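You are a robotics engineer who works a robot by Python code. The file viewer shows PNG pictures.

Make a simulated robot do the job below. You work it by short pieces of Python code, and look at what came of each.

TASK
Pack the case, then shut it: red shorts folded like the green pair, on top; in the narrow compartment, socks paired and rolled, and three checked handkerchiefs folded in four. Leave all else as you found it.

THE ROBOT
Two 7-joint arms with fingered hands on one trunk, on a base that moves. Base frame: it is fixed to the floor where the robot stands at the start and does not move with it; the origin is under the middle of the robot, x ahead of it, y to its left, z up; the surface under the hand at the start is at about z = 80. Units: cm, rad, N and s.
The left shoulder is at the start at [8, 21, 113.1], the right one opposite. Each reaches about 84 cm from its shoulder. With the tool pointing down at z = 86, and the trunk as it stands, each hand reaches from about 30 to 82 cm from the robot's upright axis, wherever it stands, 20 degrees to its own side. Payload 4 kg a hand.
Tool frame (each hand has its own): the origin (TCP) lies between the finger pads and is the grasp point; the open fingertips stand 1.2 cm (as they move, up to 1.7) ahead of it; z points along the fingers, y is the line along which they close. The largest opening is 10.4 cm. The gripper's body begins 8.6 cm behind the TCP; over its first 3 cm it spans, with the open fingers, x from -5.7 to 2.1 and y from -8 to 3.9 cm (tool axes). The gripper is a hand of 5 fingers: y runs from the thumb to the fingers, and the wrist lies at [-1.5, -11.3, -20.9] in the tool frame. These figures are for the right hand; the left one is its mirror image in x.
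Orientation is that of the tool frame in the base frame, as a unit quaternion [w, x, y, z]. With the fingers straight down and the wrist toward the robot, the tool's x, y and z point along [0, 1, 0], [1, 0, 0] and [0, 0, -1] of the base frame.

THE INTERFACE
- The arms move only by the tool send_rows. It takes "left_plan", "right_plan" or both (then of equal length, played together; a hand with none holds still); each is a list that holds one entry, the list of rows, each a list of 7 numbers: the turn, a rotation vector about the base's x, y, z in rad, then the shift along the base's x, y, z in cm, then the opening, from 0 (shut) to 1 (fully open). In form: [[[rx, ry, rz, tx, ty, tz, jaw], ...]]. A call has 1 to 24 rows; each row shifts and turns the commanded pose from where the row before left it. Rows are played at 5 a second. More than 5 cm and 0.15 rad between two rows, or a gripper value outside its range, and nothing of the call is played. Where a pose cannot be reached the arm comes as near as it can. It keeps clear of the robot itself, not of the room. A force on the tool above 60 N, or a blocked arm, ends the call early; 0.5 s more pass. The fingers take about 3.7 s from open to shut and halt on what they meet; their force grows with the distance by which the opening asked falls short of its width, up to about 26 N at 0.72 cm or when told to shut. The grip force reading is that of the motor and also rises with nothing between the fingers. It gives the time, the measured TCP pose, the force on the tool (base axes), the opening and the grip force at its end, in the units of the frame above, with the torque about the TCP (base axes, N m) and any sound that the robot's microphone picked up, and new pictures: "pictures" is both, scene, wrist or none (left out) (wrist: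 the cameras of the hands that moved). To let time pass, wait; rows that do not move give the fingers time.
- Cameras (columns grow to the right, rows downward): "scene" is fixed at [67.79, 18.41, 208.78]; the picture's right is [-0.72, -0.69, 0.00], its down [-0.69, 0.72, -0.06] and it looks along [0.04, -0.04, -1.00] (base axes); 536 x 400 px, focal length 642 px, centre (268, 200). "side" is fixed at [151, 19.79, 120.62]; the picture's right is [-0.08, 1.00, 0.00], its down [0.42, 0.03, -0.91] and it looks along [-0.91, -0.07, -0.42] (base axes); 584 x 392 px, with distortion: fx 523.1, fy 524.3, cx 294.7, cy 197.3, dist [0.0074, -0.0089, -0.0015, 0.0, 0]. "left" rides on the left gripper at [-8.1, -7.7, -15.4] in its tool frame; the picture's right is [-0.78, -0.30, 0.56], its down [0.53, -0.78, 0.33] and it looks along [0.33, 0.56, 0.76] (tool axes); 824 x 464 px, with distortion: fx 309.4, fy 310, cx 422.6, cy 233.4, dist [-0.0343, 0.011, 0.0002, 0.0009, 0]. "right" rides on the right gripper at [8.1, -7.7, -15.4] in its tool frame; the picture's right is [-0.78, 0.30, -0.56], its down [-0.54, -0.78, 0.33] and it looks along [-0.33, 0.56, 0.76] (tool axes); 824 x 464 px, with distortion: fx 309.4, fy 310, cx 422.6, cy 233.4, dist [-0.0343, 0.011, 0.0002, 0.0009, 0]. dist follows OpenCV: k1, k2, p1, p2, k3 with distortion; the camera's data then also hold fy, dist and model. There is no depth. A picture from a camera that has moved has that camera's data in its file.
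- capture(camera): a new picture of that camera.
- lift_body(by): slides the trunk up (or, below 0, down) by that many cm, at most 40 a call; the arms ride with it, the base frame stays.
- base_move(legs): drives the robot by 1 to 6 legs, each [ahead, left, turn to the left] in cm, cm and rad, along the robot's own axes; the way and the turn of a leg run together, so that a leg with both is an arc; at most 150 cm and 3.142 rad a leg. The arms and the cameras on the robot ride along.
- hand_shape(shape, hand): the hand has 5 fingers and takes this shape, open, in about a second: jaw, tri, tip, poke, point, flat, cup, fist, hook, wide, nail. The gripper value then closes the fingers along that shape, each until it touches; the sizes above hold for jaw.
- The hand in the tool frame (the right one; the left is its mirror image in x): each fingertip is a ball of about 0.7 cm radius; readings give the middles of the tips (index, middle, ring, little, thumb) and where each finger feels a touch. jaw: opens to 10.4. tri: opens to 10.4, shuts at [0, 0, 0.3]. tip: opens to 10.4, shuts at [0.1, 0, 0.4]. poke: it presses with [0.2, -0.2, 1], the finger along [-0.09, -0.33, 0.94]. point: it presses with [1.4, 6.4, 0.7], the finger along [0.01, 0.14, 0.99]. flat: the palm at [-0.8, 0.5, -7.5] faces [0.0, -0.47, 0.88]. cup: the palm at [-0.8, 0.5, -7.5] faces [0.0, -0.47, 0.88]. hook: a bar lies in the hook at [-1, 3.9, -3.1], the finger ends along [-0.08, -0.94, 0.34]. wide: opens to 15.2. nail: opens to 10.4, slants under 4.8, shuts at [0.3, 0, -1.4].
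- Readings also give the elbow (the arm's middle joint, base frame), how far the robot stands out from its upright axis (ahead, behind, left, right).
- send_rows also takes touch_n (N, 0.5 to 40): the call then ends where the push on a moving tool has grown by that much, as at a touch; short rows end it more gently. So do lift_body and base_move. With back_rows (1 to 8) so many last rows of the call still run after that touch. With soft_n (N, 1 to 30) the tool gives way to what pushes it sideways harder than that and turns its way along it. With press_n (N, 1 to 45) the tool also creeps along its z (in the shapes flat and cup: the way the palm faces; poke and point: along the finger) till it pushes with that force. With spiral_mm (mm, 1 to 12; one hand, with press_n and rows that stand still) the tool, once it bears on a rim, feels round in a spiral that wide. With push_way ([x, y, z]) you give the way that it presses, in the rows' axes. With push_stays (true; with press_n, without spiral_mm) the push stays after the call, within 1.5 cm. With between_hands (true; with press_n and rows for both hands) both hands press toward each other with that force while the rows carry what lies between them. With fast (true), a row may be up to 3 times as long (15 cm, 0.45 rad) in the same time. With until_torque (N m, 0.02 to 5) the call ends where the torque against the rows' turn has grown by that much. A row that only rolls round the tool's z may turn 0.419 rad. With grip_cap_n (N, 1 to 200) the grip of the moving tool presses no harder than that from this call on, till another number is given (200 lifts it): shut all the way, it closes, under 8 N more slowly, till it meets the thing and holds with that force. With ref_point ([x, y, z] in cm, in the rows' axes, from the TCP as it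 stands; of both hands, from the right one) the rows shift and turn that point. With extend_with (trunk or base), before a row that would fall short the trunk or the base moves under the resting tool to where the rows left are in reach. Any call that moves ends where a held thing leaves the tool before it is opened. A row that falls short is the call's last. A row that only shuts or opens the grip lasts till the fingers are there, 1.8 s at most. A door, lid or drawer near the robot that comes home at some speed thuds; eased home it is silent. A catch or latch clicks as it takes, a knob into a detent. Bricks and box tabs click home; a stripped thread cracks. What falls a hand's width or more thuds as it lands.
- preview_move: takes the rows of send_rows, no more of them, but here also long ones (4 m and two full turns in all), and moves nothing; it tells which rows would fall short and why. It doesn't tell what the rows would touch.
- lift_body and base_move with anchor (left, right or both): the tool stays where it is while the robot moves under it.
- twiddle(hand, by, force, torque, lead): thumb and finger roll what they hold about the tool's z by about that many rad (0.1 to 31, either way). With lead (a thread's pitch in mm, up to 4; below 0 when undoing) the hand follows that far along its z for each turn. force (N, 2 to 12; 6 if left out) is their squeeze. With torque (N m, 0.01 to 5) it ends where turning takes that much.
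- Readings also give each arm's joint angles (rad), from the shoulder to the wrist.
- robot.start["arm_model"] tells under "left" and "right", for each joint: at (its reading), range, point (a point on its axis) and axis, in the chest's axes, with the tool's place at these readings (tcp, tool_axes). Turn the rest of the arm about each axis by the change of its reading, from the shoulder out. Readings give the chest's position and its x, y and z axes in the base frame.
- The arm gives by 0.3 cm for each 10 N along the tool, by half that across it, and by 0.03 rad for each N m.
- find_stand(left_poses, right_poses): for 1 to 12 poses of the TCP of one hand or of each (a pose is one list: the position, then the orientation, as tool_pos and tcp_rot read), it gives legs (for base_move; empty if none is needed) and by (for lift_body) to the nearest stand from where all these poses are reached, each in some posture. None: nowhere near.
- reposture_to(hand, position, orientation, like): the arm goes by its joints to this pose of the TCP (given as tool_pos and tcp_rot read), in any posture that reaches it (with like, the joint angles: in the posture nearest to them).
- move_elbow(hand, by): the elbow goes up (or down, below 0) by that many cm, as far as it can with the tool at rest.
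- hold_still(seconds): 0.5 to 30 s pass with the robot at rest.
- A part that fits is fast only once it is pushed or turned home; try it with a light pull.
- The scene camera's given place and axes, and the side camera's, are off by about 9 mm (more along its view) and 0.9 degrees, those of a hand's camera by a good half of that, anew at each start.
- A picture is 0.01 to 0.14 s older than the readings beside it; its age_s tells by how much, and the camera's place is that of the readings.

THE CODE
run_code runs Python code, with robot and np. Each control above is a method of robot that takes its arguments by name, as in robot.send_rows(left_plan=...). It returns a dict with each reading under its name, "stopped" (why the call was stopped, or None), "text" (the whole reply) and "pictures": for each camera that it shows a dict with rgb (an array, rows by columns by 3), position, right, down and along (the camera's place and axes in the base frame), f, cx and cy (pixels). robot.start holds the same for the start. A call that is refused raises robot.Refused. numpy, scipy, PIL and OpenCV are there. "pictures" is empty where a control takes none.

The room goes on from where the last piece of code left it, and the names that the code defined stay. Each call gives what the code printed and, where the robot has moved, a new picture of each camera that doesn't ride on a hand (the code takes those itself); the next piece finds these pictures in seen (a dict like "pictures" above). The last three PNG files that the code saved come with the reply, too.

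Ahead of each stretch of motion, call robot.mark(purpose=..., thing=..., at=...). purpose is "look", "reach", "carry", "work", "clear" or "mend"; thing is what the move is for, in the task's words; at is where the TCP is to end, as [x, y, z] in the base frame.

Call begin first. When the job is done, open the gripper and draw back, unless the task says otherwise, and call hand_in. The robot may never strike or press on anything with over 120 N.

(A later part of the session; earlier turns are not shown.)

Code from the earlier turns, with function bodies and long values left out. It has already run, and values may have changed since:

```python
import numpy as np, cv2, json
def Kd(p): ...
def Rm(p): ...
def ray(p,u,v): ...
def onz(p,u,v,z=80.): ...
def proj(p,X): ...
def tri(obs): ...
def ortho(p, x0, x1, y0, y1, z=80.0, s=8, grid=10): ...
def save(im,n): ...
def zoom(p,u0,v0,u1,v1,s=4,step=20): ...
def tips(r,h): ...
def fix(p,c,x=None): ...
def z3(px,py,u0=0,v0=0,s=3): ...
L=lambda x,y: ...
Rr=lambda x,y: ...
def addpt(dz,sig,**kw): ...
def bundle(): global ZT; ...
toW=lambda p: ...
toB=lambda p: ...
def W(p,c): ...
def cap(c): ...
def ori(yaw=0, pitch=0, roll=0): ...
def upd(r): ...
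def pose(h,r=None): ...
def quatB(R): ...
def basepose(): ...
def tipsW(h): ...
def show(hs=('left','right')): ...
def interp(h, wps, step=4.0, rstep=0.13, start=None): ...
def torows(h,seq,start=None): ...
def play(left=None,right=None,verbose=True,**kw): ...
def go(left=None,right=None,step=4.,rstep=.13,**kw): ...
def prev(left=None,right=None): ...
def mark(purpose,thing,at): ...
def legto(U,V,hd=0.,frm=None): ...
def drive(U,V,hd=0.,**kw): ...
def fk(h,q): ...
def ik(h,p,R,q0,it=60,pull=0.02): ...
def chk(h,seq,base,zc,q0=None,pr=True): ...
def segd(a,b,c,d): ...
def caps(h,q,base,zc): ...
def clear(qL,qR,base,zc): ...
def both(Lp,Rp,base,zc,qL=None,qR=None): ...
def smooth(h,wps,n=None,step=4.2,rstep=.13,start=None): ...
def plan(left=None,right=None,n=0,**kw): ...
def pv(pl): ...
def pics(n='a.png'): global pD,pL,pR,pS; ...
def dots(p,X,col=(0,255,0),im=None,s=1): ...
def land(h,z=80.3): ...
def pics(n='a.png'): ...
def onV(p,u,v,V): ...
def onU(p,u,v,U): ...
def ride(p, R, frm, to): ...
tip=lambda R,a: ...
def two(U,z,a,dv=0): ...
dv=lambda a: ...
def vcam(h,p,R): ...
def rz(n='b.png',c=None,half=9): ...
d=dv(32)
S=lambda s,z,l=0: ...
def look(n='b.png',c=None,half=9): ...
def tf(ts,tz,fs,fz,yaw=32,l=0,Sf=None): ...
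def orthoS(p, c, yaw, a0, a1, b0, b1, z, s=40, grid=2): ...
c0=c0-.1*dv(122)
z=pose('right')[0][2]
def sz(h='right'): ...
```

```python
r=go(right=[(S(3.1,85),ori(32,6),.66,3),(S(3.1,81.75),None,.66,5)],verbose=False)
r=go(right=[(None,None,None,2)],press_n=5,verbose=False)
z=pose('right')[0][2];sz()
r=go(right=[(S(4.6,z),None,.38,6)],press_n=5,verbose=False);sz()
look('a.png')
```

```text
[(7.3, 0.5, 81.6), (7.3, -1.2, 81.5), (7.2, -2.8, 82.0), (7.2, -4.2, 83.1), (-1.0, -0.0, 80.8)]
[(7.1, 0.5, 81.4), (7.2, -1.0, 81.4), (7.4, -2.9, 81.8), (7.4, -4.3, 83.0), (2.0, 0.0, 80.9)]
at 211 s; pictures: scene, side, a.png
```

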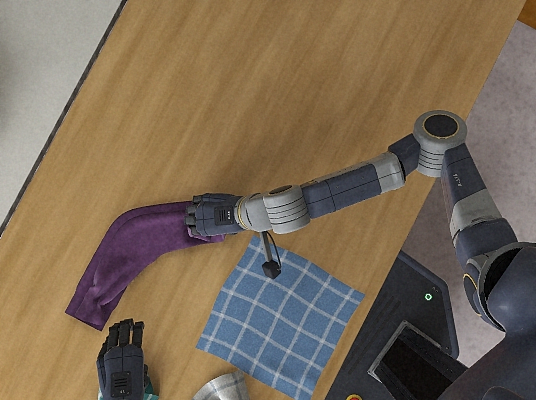

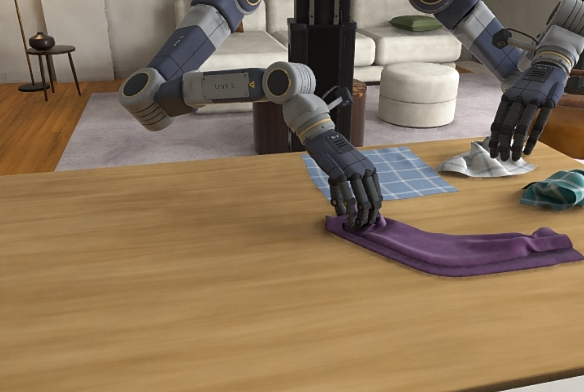

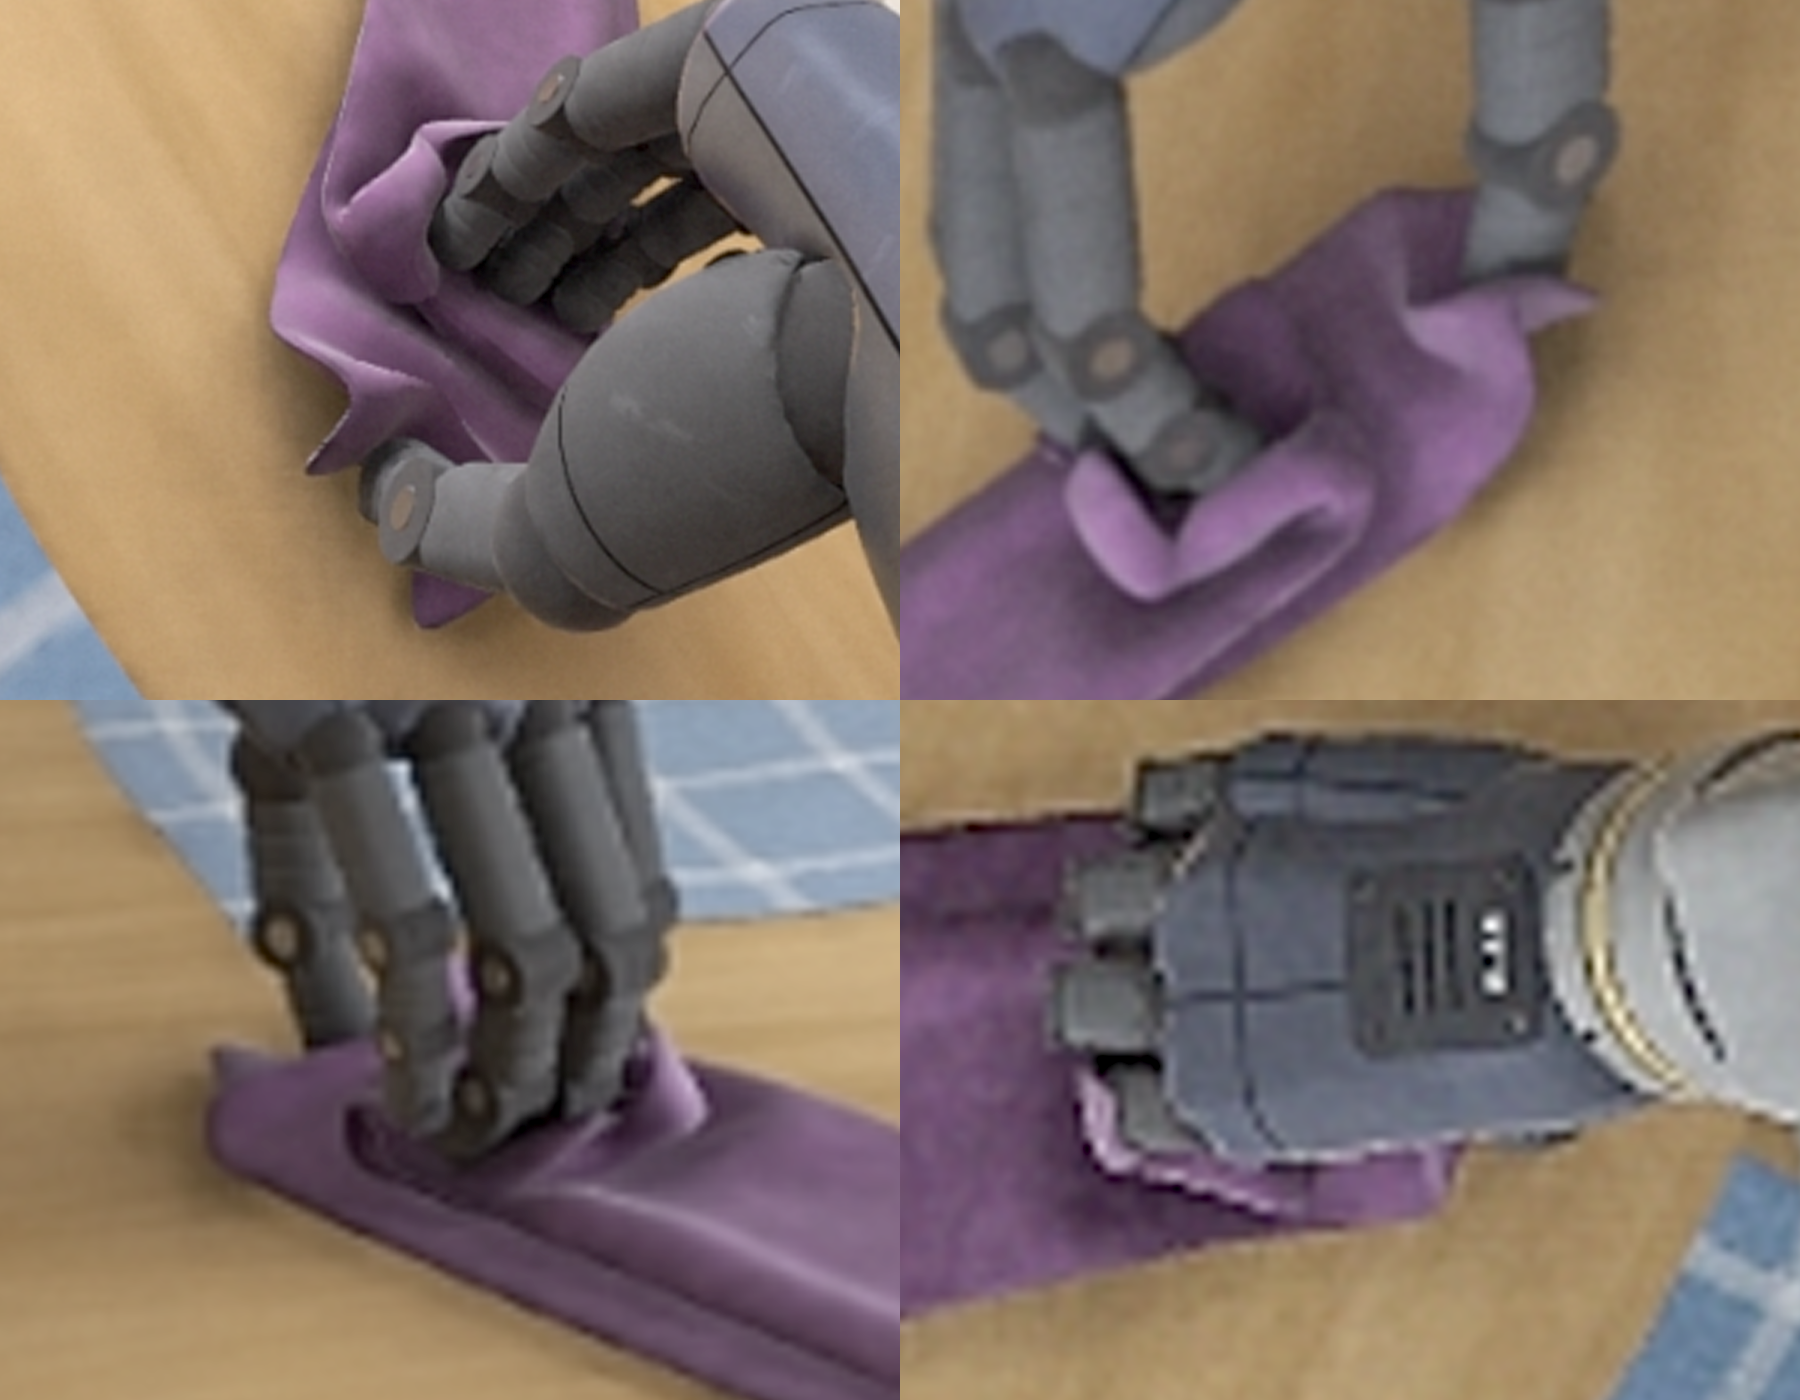

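```python
r=go(right=[tf(3.0,80.92,7.25,81.4)+(2,),tf(3.6,81.7,7.25,81.55)+(3,),tf(4.4,82.6,7.3,81.7)+(3,),tf(5.3,83.3,7.35,81.9)+(3,),(None,None,None,1)])
sz();look('a.png')
```

```text
| right joints allow a turn about the tool's z of: [1.745, -1.047]
right p [80.75  2.62 82.51] y [ 0.72  0.45 -0.53] z [-0.45 -0.28 -0.85] open 0.96 grip 0.1 F [ 2.5 -0.3  1.6] elb [ 62. -20. 103.] q [ 0.09  1.26 -1.3   1.04  1.14 -1.54  0.2 ]
base [29.571 10.105 -0.136] chest z 113.5 t 214.7 stopped None
[(7.4, 0.7, 81.5), (7.3, -1.0, 81.5), (7.6, -2.6, 81.9), (8.4, -4.1, 82.8), (5.3, 0.0, 83.0)]
at 215 s; pictures: scene, side, a.png
```

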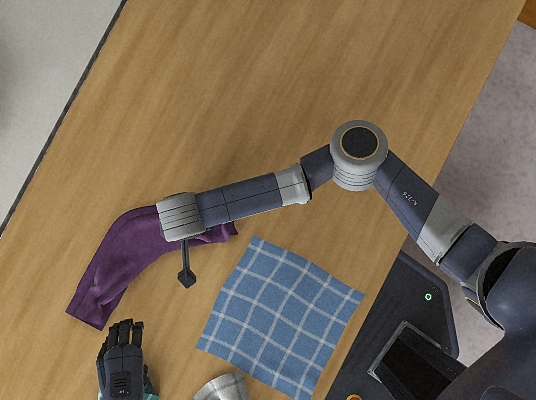

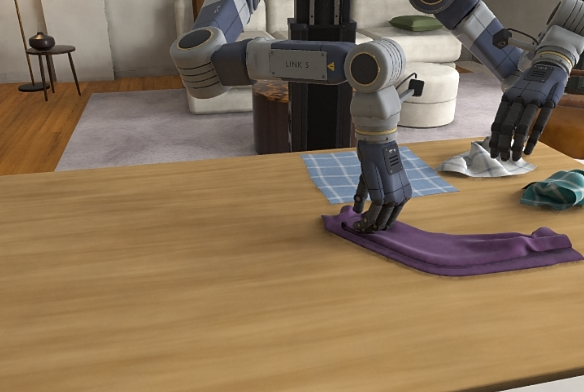

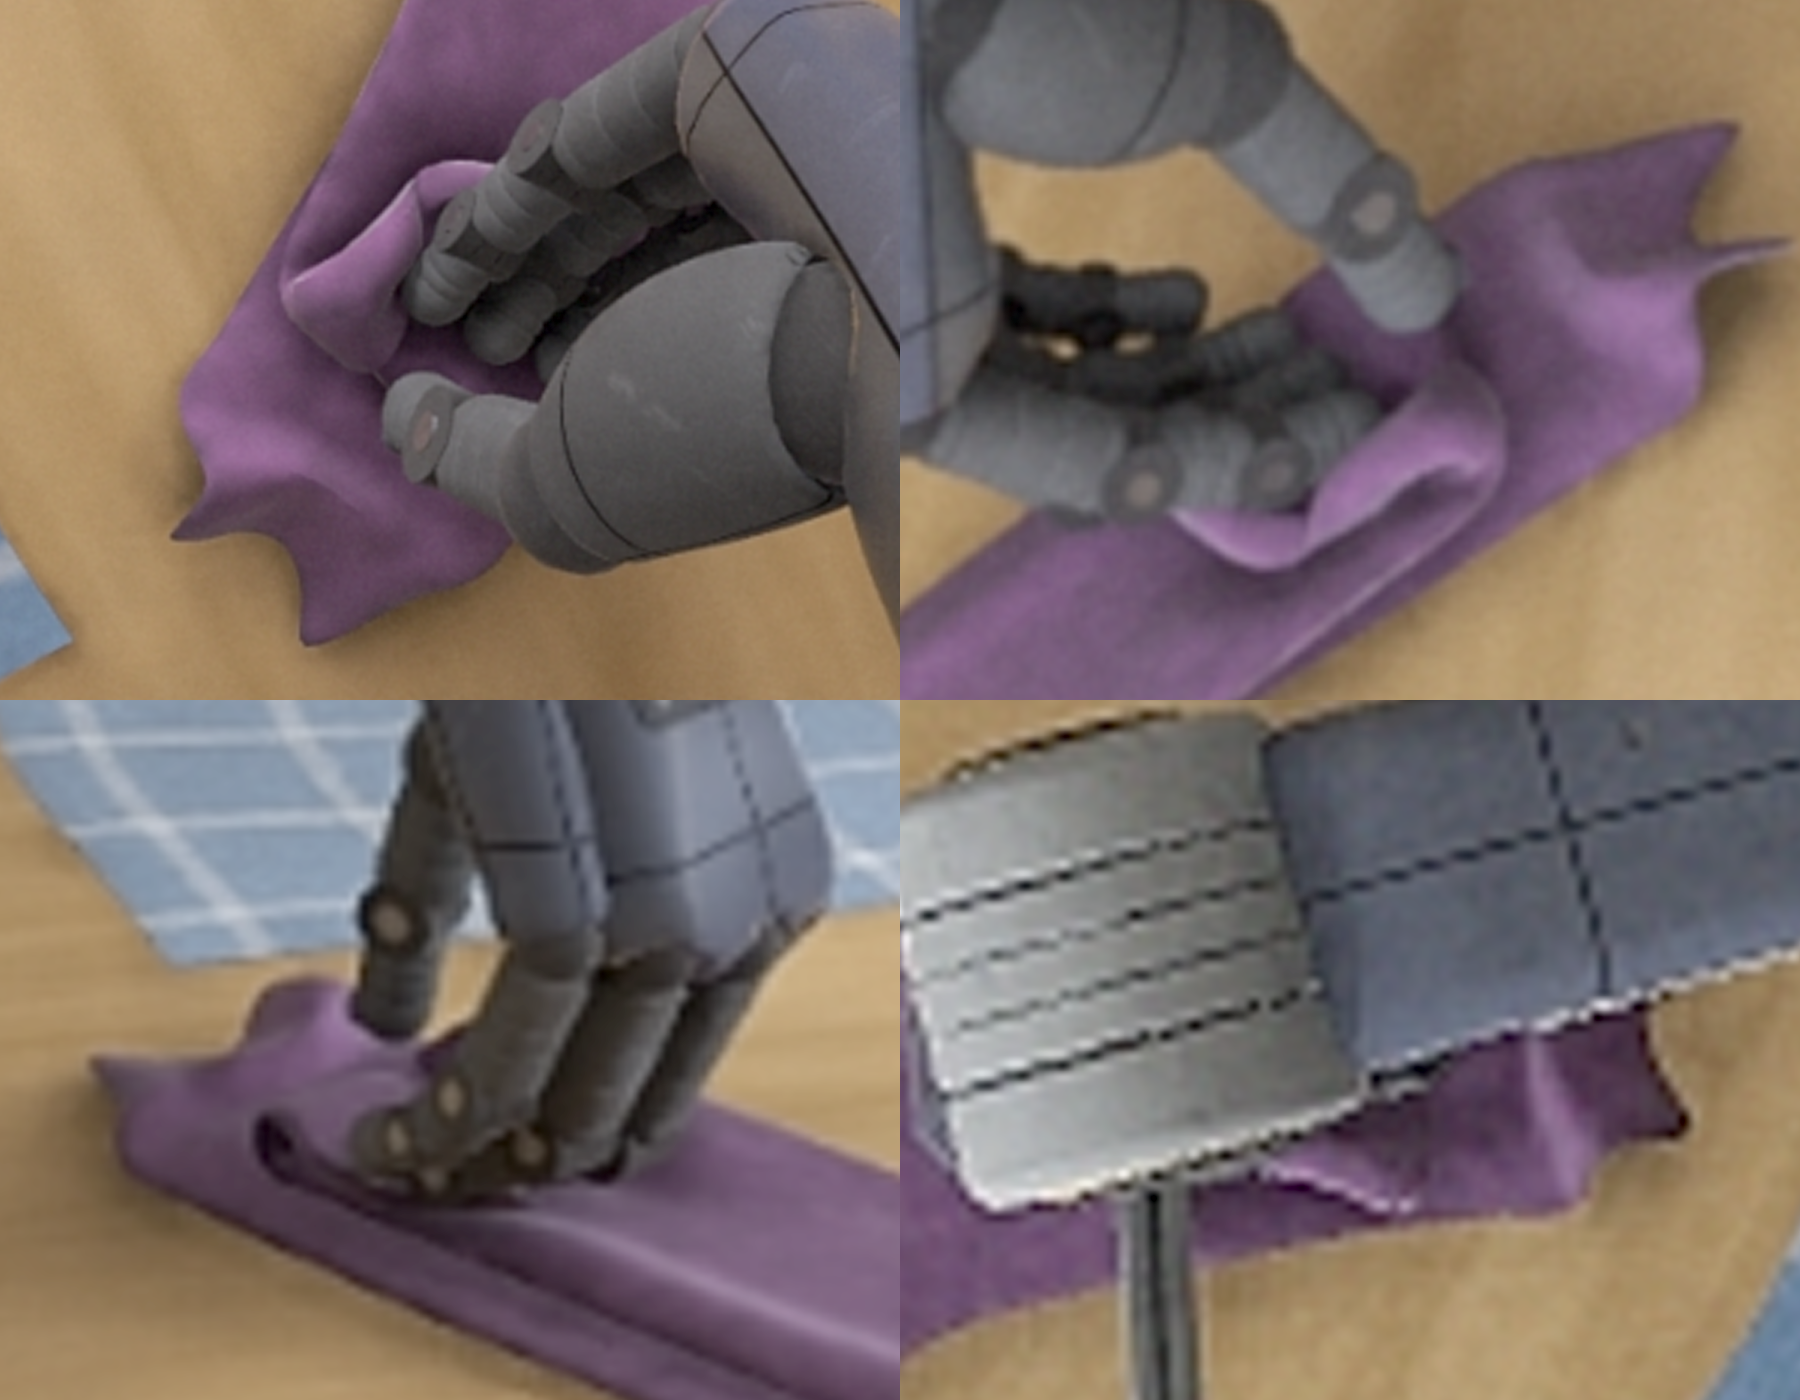

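```python
mark('mend','socks, clamp the lower toe',S(6,81.5))
r=go(right=[tf(2,83.8,7.3,81.6)+(3,),tf(-1.3,82.8,7.3,81.6)+(4,),tf(-1.3,80.95,7.3,81.5)+(3,)],verbose=False)
r=go(right=[(None,None,None,2)],press_n=5,verbose=False)
z=pose('right')[0][2];sz()
r=go(right=[(S(5.2,z),None,.27,9)],press_n=6,verbose=False);sz()
r=go(right=[(S(5.7,81.35),None,0.,5),(None,None,None,1)],grip_cap_n=8);sz()
look('b.png')
mark('work','socks, roll from the toes',S(9,83.7))
r=go(right=[(S(6.3,84.2),ori(32,-16),None,5)]);sz()
look('a.png')
```

```text
[(7.3, 0.6, 81.4), (7.3, -1.1, 81.5), (7.4, -2.8, 81.7), (7.4, -4.3, 83.2), (-1.4, -0.1, 80.9)]
[(7.5, 0.6, 81.3), (7.4, -1.1, 81.2), (7.4, -2.8, 81.6), (7.4, -4.3, 82.9), (3.1, -0.0, 81.1)]
| right joints allow a turn about the tool's z of: [2.793, -2.967]
right p [80.13  2.19 81.6 ] y [0.84 0.53 0.08] z [ 0.07  0.04 -1.  ] open 0.0 grip 7.7 F [0.5 0.2 8.8] elb [ 51. -29.  95.] q [ 0.59  0.94 -1.44  1.67  0.72 -1.03  0.32]
base [29.571 10.105 -0.136] chest z 113.52 t 222.2 stopped None
[(7.0, 0.6, 81.3), (6.8, -1.1, 81.3), (6.0, -2.7, 81.7), (6.1, -4.2, 82.8), (4.9, -0.0, 81.1)]
| right joints allow a turn about the tool's z of: [2.094, -1.571]
right p [80.49  2.39 83.67] y [ 0.81  0.51 -0.28] z [-0.24 -0.15 -0.96] open 0.05 grip 8.3 F [ 1.9 -1.6 -3.2] elb [ 59. -25. 101.] q [ 0.3   1.18 -1.31  1.38  1.02 -1.39  0.3 ]
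base [29.571 10.105 -0.136] chest z 113.52 t 223.9 stopped None
[(7.0, 0.6, 83.0), (7.0, -1.1, 83.0), (6.3, -2.8, 83.5), (6.9, -4.4, 84.7), (5.4, 0.0, 83.6)]
at 224 s; pictures: scene, side, b.png, a.png
```

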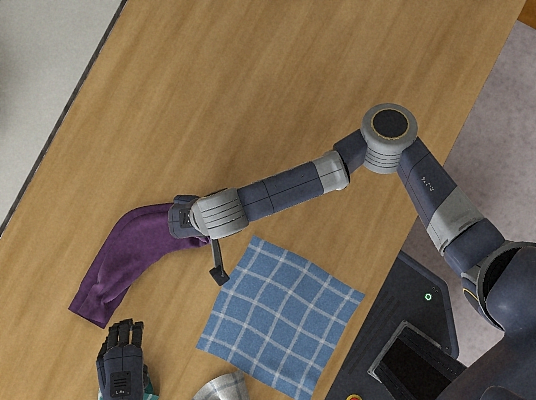

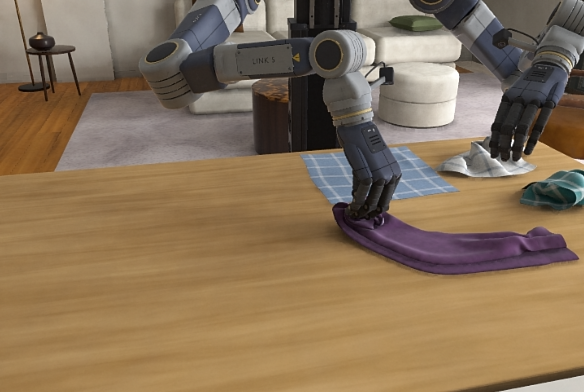

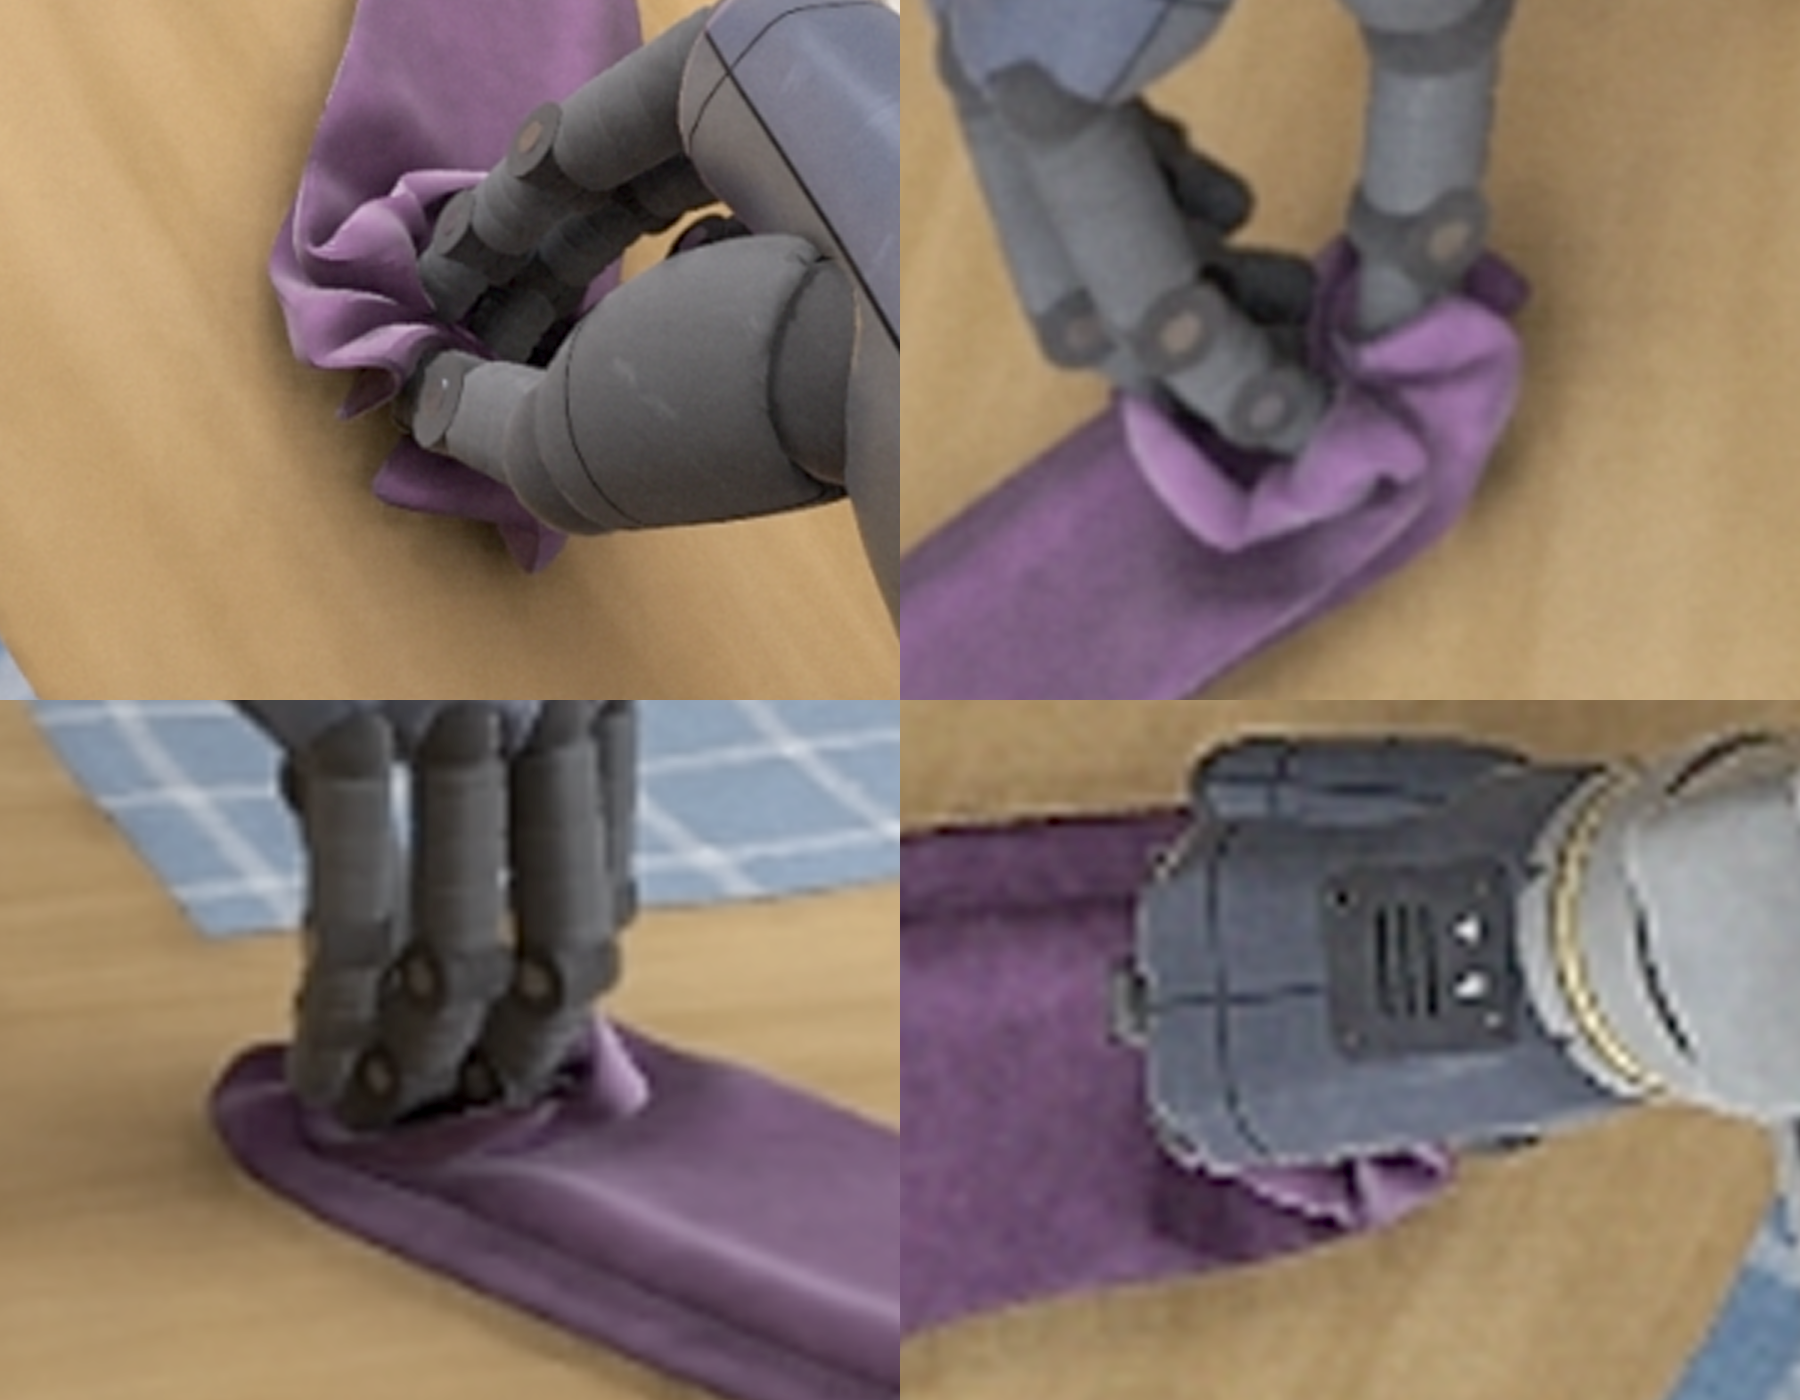

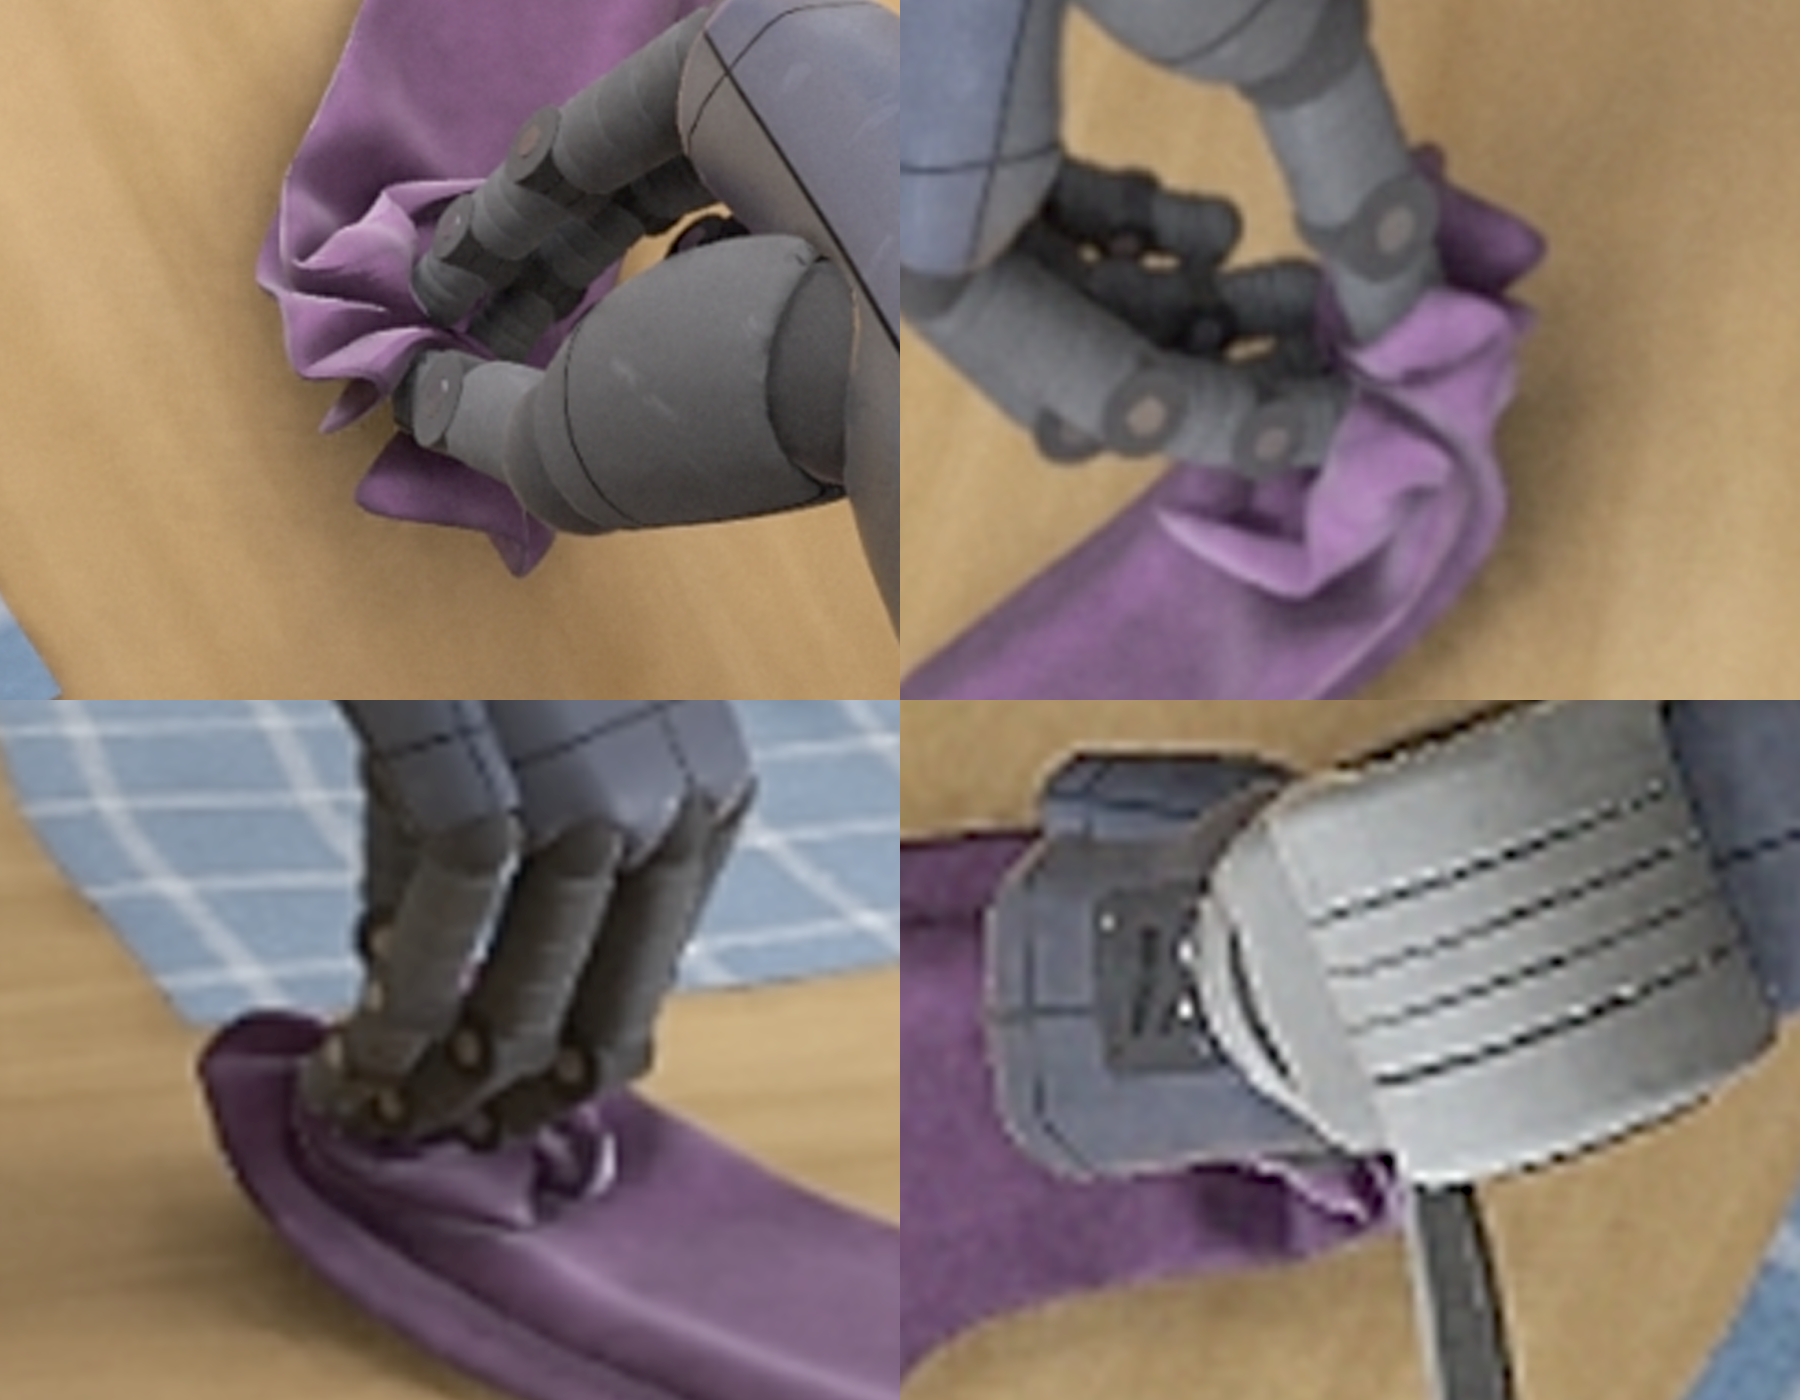

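```python
import inspect
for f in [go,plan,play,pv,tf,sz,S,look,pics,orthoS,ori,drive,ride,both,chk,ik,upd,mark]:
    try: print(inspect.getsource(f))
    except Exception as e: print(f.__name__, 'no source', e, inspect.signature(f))
show(); sz()
pics('c1')
look('c1z')
```

```text
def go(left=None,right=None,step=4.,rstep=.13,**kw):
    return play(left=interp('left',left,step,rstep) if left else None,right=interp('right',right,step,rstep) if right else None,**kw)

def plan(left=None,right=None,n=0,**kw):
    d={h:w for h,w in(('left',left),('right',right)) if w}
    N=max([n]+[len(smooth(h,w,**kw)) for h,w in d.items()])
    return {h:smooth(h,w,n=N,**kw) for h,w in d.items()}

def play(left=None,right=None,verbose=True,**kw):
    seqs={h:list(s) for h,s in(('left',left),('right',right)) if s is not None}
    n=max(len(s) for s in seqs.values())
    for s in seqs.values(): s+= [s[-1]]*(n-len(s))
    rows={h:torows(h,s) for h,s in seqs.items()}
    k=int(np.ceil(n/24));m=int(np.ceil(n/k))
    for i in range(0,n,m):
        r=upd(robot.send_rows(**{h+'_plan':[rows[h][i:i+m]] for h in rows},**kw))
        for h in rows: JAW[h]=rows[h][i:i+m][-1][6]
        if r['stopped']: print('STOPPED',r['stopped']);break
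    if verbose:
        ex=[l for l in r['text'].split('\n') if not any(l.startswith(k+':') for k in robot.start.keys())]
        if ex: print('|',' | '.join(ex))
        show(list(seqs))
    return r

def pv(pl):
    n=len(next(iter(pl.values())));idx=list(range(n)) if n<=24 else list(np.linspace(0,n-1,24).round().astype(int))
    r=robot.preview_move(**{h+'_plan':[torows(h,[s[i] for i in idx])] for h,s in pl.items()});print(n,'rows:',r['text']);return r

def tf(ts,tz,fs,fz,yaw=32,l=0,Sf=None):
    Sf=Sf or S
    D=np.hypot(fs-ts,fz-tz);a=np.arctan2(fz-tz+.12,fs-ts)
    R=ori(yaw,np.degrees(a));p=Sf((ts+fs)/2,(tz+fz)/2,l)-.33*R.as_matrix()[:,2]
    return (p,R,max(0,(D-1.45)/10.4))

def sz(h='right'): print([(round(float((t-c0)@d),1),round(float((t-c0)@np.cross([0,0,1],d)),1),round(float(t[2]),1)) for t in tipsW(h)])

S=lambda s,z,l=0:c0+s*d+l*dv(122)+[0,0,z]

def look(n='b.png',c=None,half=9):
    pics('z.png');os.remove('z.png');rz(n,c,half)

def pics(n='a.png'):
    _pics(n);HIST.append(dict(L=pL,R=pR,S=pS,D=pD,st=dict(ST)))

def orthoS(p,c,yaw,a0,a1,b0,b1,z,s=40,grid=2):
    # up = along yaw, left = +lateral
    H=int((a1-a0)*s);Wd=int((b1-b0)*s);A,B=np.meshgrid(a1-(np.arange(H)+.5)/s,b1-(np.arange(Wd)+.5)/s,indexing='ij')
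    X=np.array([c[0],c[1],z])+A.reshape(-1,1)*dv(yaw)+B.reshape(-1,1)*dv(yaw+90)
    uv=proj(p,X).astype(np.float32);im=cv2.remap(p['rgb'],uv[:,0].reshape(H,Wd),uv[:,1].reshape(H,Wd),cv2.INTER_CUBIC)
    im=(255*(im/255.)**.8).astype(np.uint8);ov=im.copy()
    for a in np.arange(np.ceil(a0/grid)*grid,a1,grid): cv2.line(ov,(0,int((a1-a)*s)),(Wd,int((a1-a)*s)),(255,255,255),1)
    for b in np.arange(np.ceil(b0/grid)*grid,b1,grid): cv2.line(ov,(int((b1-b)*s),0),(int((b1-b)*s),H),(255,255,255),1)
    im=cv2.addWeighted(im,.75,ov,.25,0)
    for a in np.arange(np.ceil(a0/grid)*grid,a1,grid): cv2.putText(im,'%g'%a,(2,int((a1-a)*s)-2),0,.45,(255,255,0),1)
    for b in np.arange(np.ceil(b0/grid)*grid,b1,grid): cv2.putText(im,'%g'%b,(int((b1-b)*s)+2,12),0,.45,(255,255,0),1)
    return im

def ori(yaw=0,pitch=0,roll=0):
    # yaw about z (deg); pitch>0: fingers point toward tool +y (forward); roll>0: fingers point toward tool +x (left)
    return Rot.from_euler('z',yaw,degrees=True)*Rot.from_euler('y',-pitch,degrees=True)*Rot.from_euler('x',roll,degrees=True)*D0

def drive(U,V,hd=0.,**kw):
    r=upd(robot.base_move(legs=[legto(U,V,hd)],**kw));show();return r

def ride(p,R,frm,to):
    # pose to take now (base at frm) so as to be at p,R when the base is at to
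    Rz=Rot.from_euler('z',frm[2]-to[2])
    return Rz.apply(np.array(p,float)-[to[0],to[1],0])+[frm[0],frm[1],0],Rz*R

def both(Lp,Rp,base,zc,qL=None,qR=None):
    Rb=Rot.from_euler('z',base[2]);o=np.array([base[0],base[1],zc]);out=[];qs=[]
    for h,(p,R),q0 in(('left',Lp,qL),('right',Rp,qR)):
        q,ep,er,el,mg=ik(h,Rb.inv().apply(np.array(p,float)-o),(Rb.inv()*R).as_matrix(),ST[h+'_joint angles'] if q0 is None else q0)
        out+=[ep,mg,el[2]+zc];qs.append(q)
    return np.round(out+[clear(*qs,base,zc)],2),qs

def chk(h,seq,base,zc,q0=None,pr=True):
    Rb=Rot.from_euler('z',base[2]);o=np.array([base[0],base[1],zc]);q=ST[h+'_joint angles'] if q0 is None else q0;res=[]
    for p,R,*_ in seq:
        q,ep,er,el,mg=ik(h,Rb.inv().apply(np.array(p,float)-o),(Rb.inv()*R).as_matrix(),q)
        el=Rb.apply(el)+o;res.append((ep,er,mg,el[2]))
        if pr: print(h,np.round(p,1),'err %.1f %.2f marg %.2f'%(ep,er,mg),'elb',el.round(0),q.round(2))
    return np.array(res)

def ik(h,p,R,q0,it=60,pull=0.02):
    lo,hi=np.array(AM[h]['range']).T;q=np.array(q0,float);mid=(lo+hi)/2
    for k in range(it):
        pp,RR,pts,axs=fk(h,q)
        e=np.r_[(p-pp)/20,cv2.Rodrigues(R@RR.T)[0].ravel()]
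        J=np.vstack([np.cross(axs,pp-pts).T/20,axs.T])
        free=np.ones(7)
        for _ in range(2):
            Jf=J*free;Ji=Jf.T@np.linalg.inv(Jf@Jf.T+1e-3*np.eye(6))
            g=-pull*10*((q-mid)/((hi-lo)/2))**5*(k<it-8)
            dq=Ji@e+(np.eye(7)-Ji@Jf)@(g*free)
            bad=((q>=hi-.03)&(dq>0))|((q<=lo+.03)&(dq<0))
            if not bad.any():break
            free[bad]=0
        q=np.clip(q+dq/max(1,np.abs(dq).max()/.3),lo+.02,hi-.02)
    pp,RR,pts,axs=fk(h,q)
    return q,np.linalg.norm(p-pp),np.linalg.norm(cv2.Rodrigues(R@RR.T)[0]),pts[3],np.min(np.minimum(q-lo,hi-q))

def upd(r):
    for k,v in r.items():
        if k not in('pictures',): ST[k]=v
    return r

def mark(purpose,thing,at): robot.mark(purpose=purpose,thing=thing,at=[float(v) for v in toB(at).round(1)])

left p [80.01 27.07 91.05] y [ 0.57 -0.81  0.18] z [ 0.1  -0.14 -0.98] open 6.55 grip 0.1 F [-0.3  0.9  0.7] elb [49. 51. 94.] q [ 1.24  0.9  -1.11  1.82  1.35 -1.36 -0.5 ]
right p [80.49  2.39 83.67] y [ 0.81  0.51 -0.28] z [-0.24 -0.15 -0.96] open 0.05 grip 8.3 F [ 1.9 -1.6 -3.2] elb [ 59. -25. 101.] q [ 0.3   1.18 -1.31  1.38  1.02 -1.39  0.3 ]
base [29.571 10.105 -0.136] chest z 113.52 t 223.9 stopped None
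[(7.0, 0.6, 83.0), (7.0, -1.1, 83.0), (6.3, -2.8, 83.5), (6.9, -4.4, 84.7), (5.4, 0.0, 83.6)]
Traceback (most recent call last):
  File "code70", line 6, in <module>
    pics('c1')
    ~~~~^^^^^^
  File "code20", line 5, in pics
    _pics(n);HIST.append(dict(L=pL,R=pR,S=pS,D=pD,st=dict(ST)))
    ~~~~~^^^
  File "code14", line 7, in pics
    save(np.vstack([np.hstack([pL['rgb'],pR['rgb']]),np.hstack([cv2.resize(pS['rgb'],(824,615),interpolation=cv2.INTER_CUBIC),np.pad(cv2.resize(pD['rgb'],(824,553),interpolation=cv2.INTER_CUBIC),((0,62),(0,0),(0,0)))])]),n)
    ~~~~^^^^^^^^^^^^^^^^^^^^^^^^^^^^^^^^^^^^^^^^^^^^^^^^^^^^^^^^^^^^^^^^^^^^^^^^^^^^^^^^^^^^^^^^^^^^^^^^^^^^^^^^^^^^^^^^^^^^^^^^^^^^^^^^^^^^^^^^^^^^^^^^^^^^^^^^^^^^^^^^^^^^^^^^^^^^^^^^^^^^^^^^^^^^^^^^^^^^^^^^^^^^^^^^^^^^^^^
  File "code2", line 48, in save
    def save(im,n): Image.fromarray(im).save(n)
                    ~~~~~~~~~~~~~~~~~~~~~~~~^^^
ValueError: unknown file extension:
at 224 s; pictures: none, as the robot has not moved
```

```python
pics('a.png')
look('b.png',half=12)
```

```text
at 224 s; pictures: a.png, b.png
```

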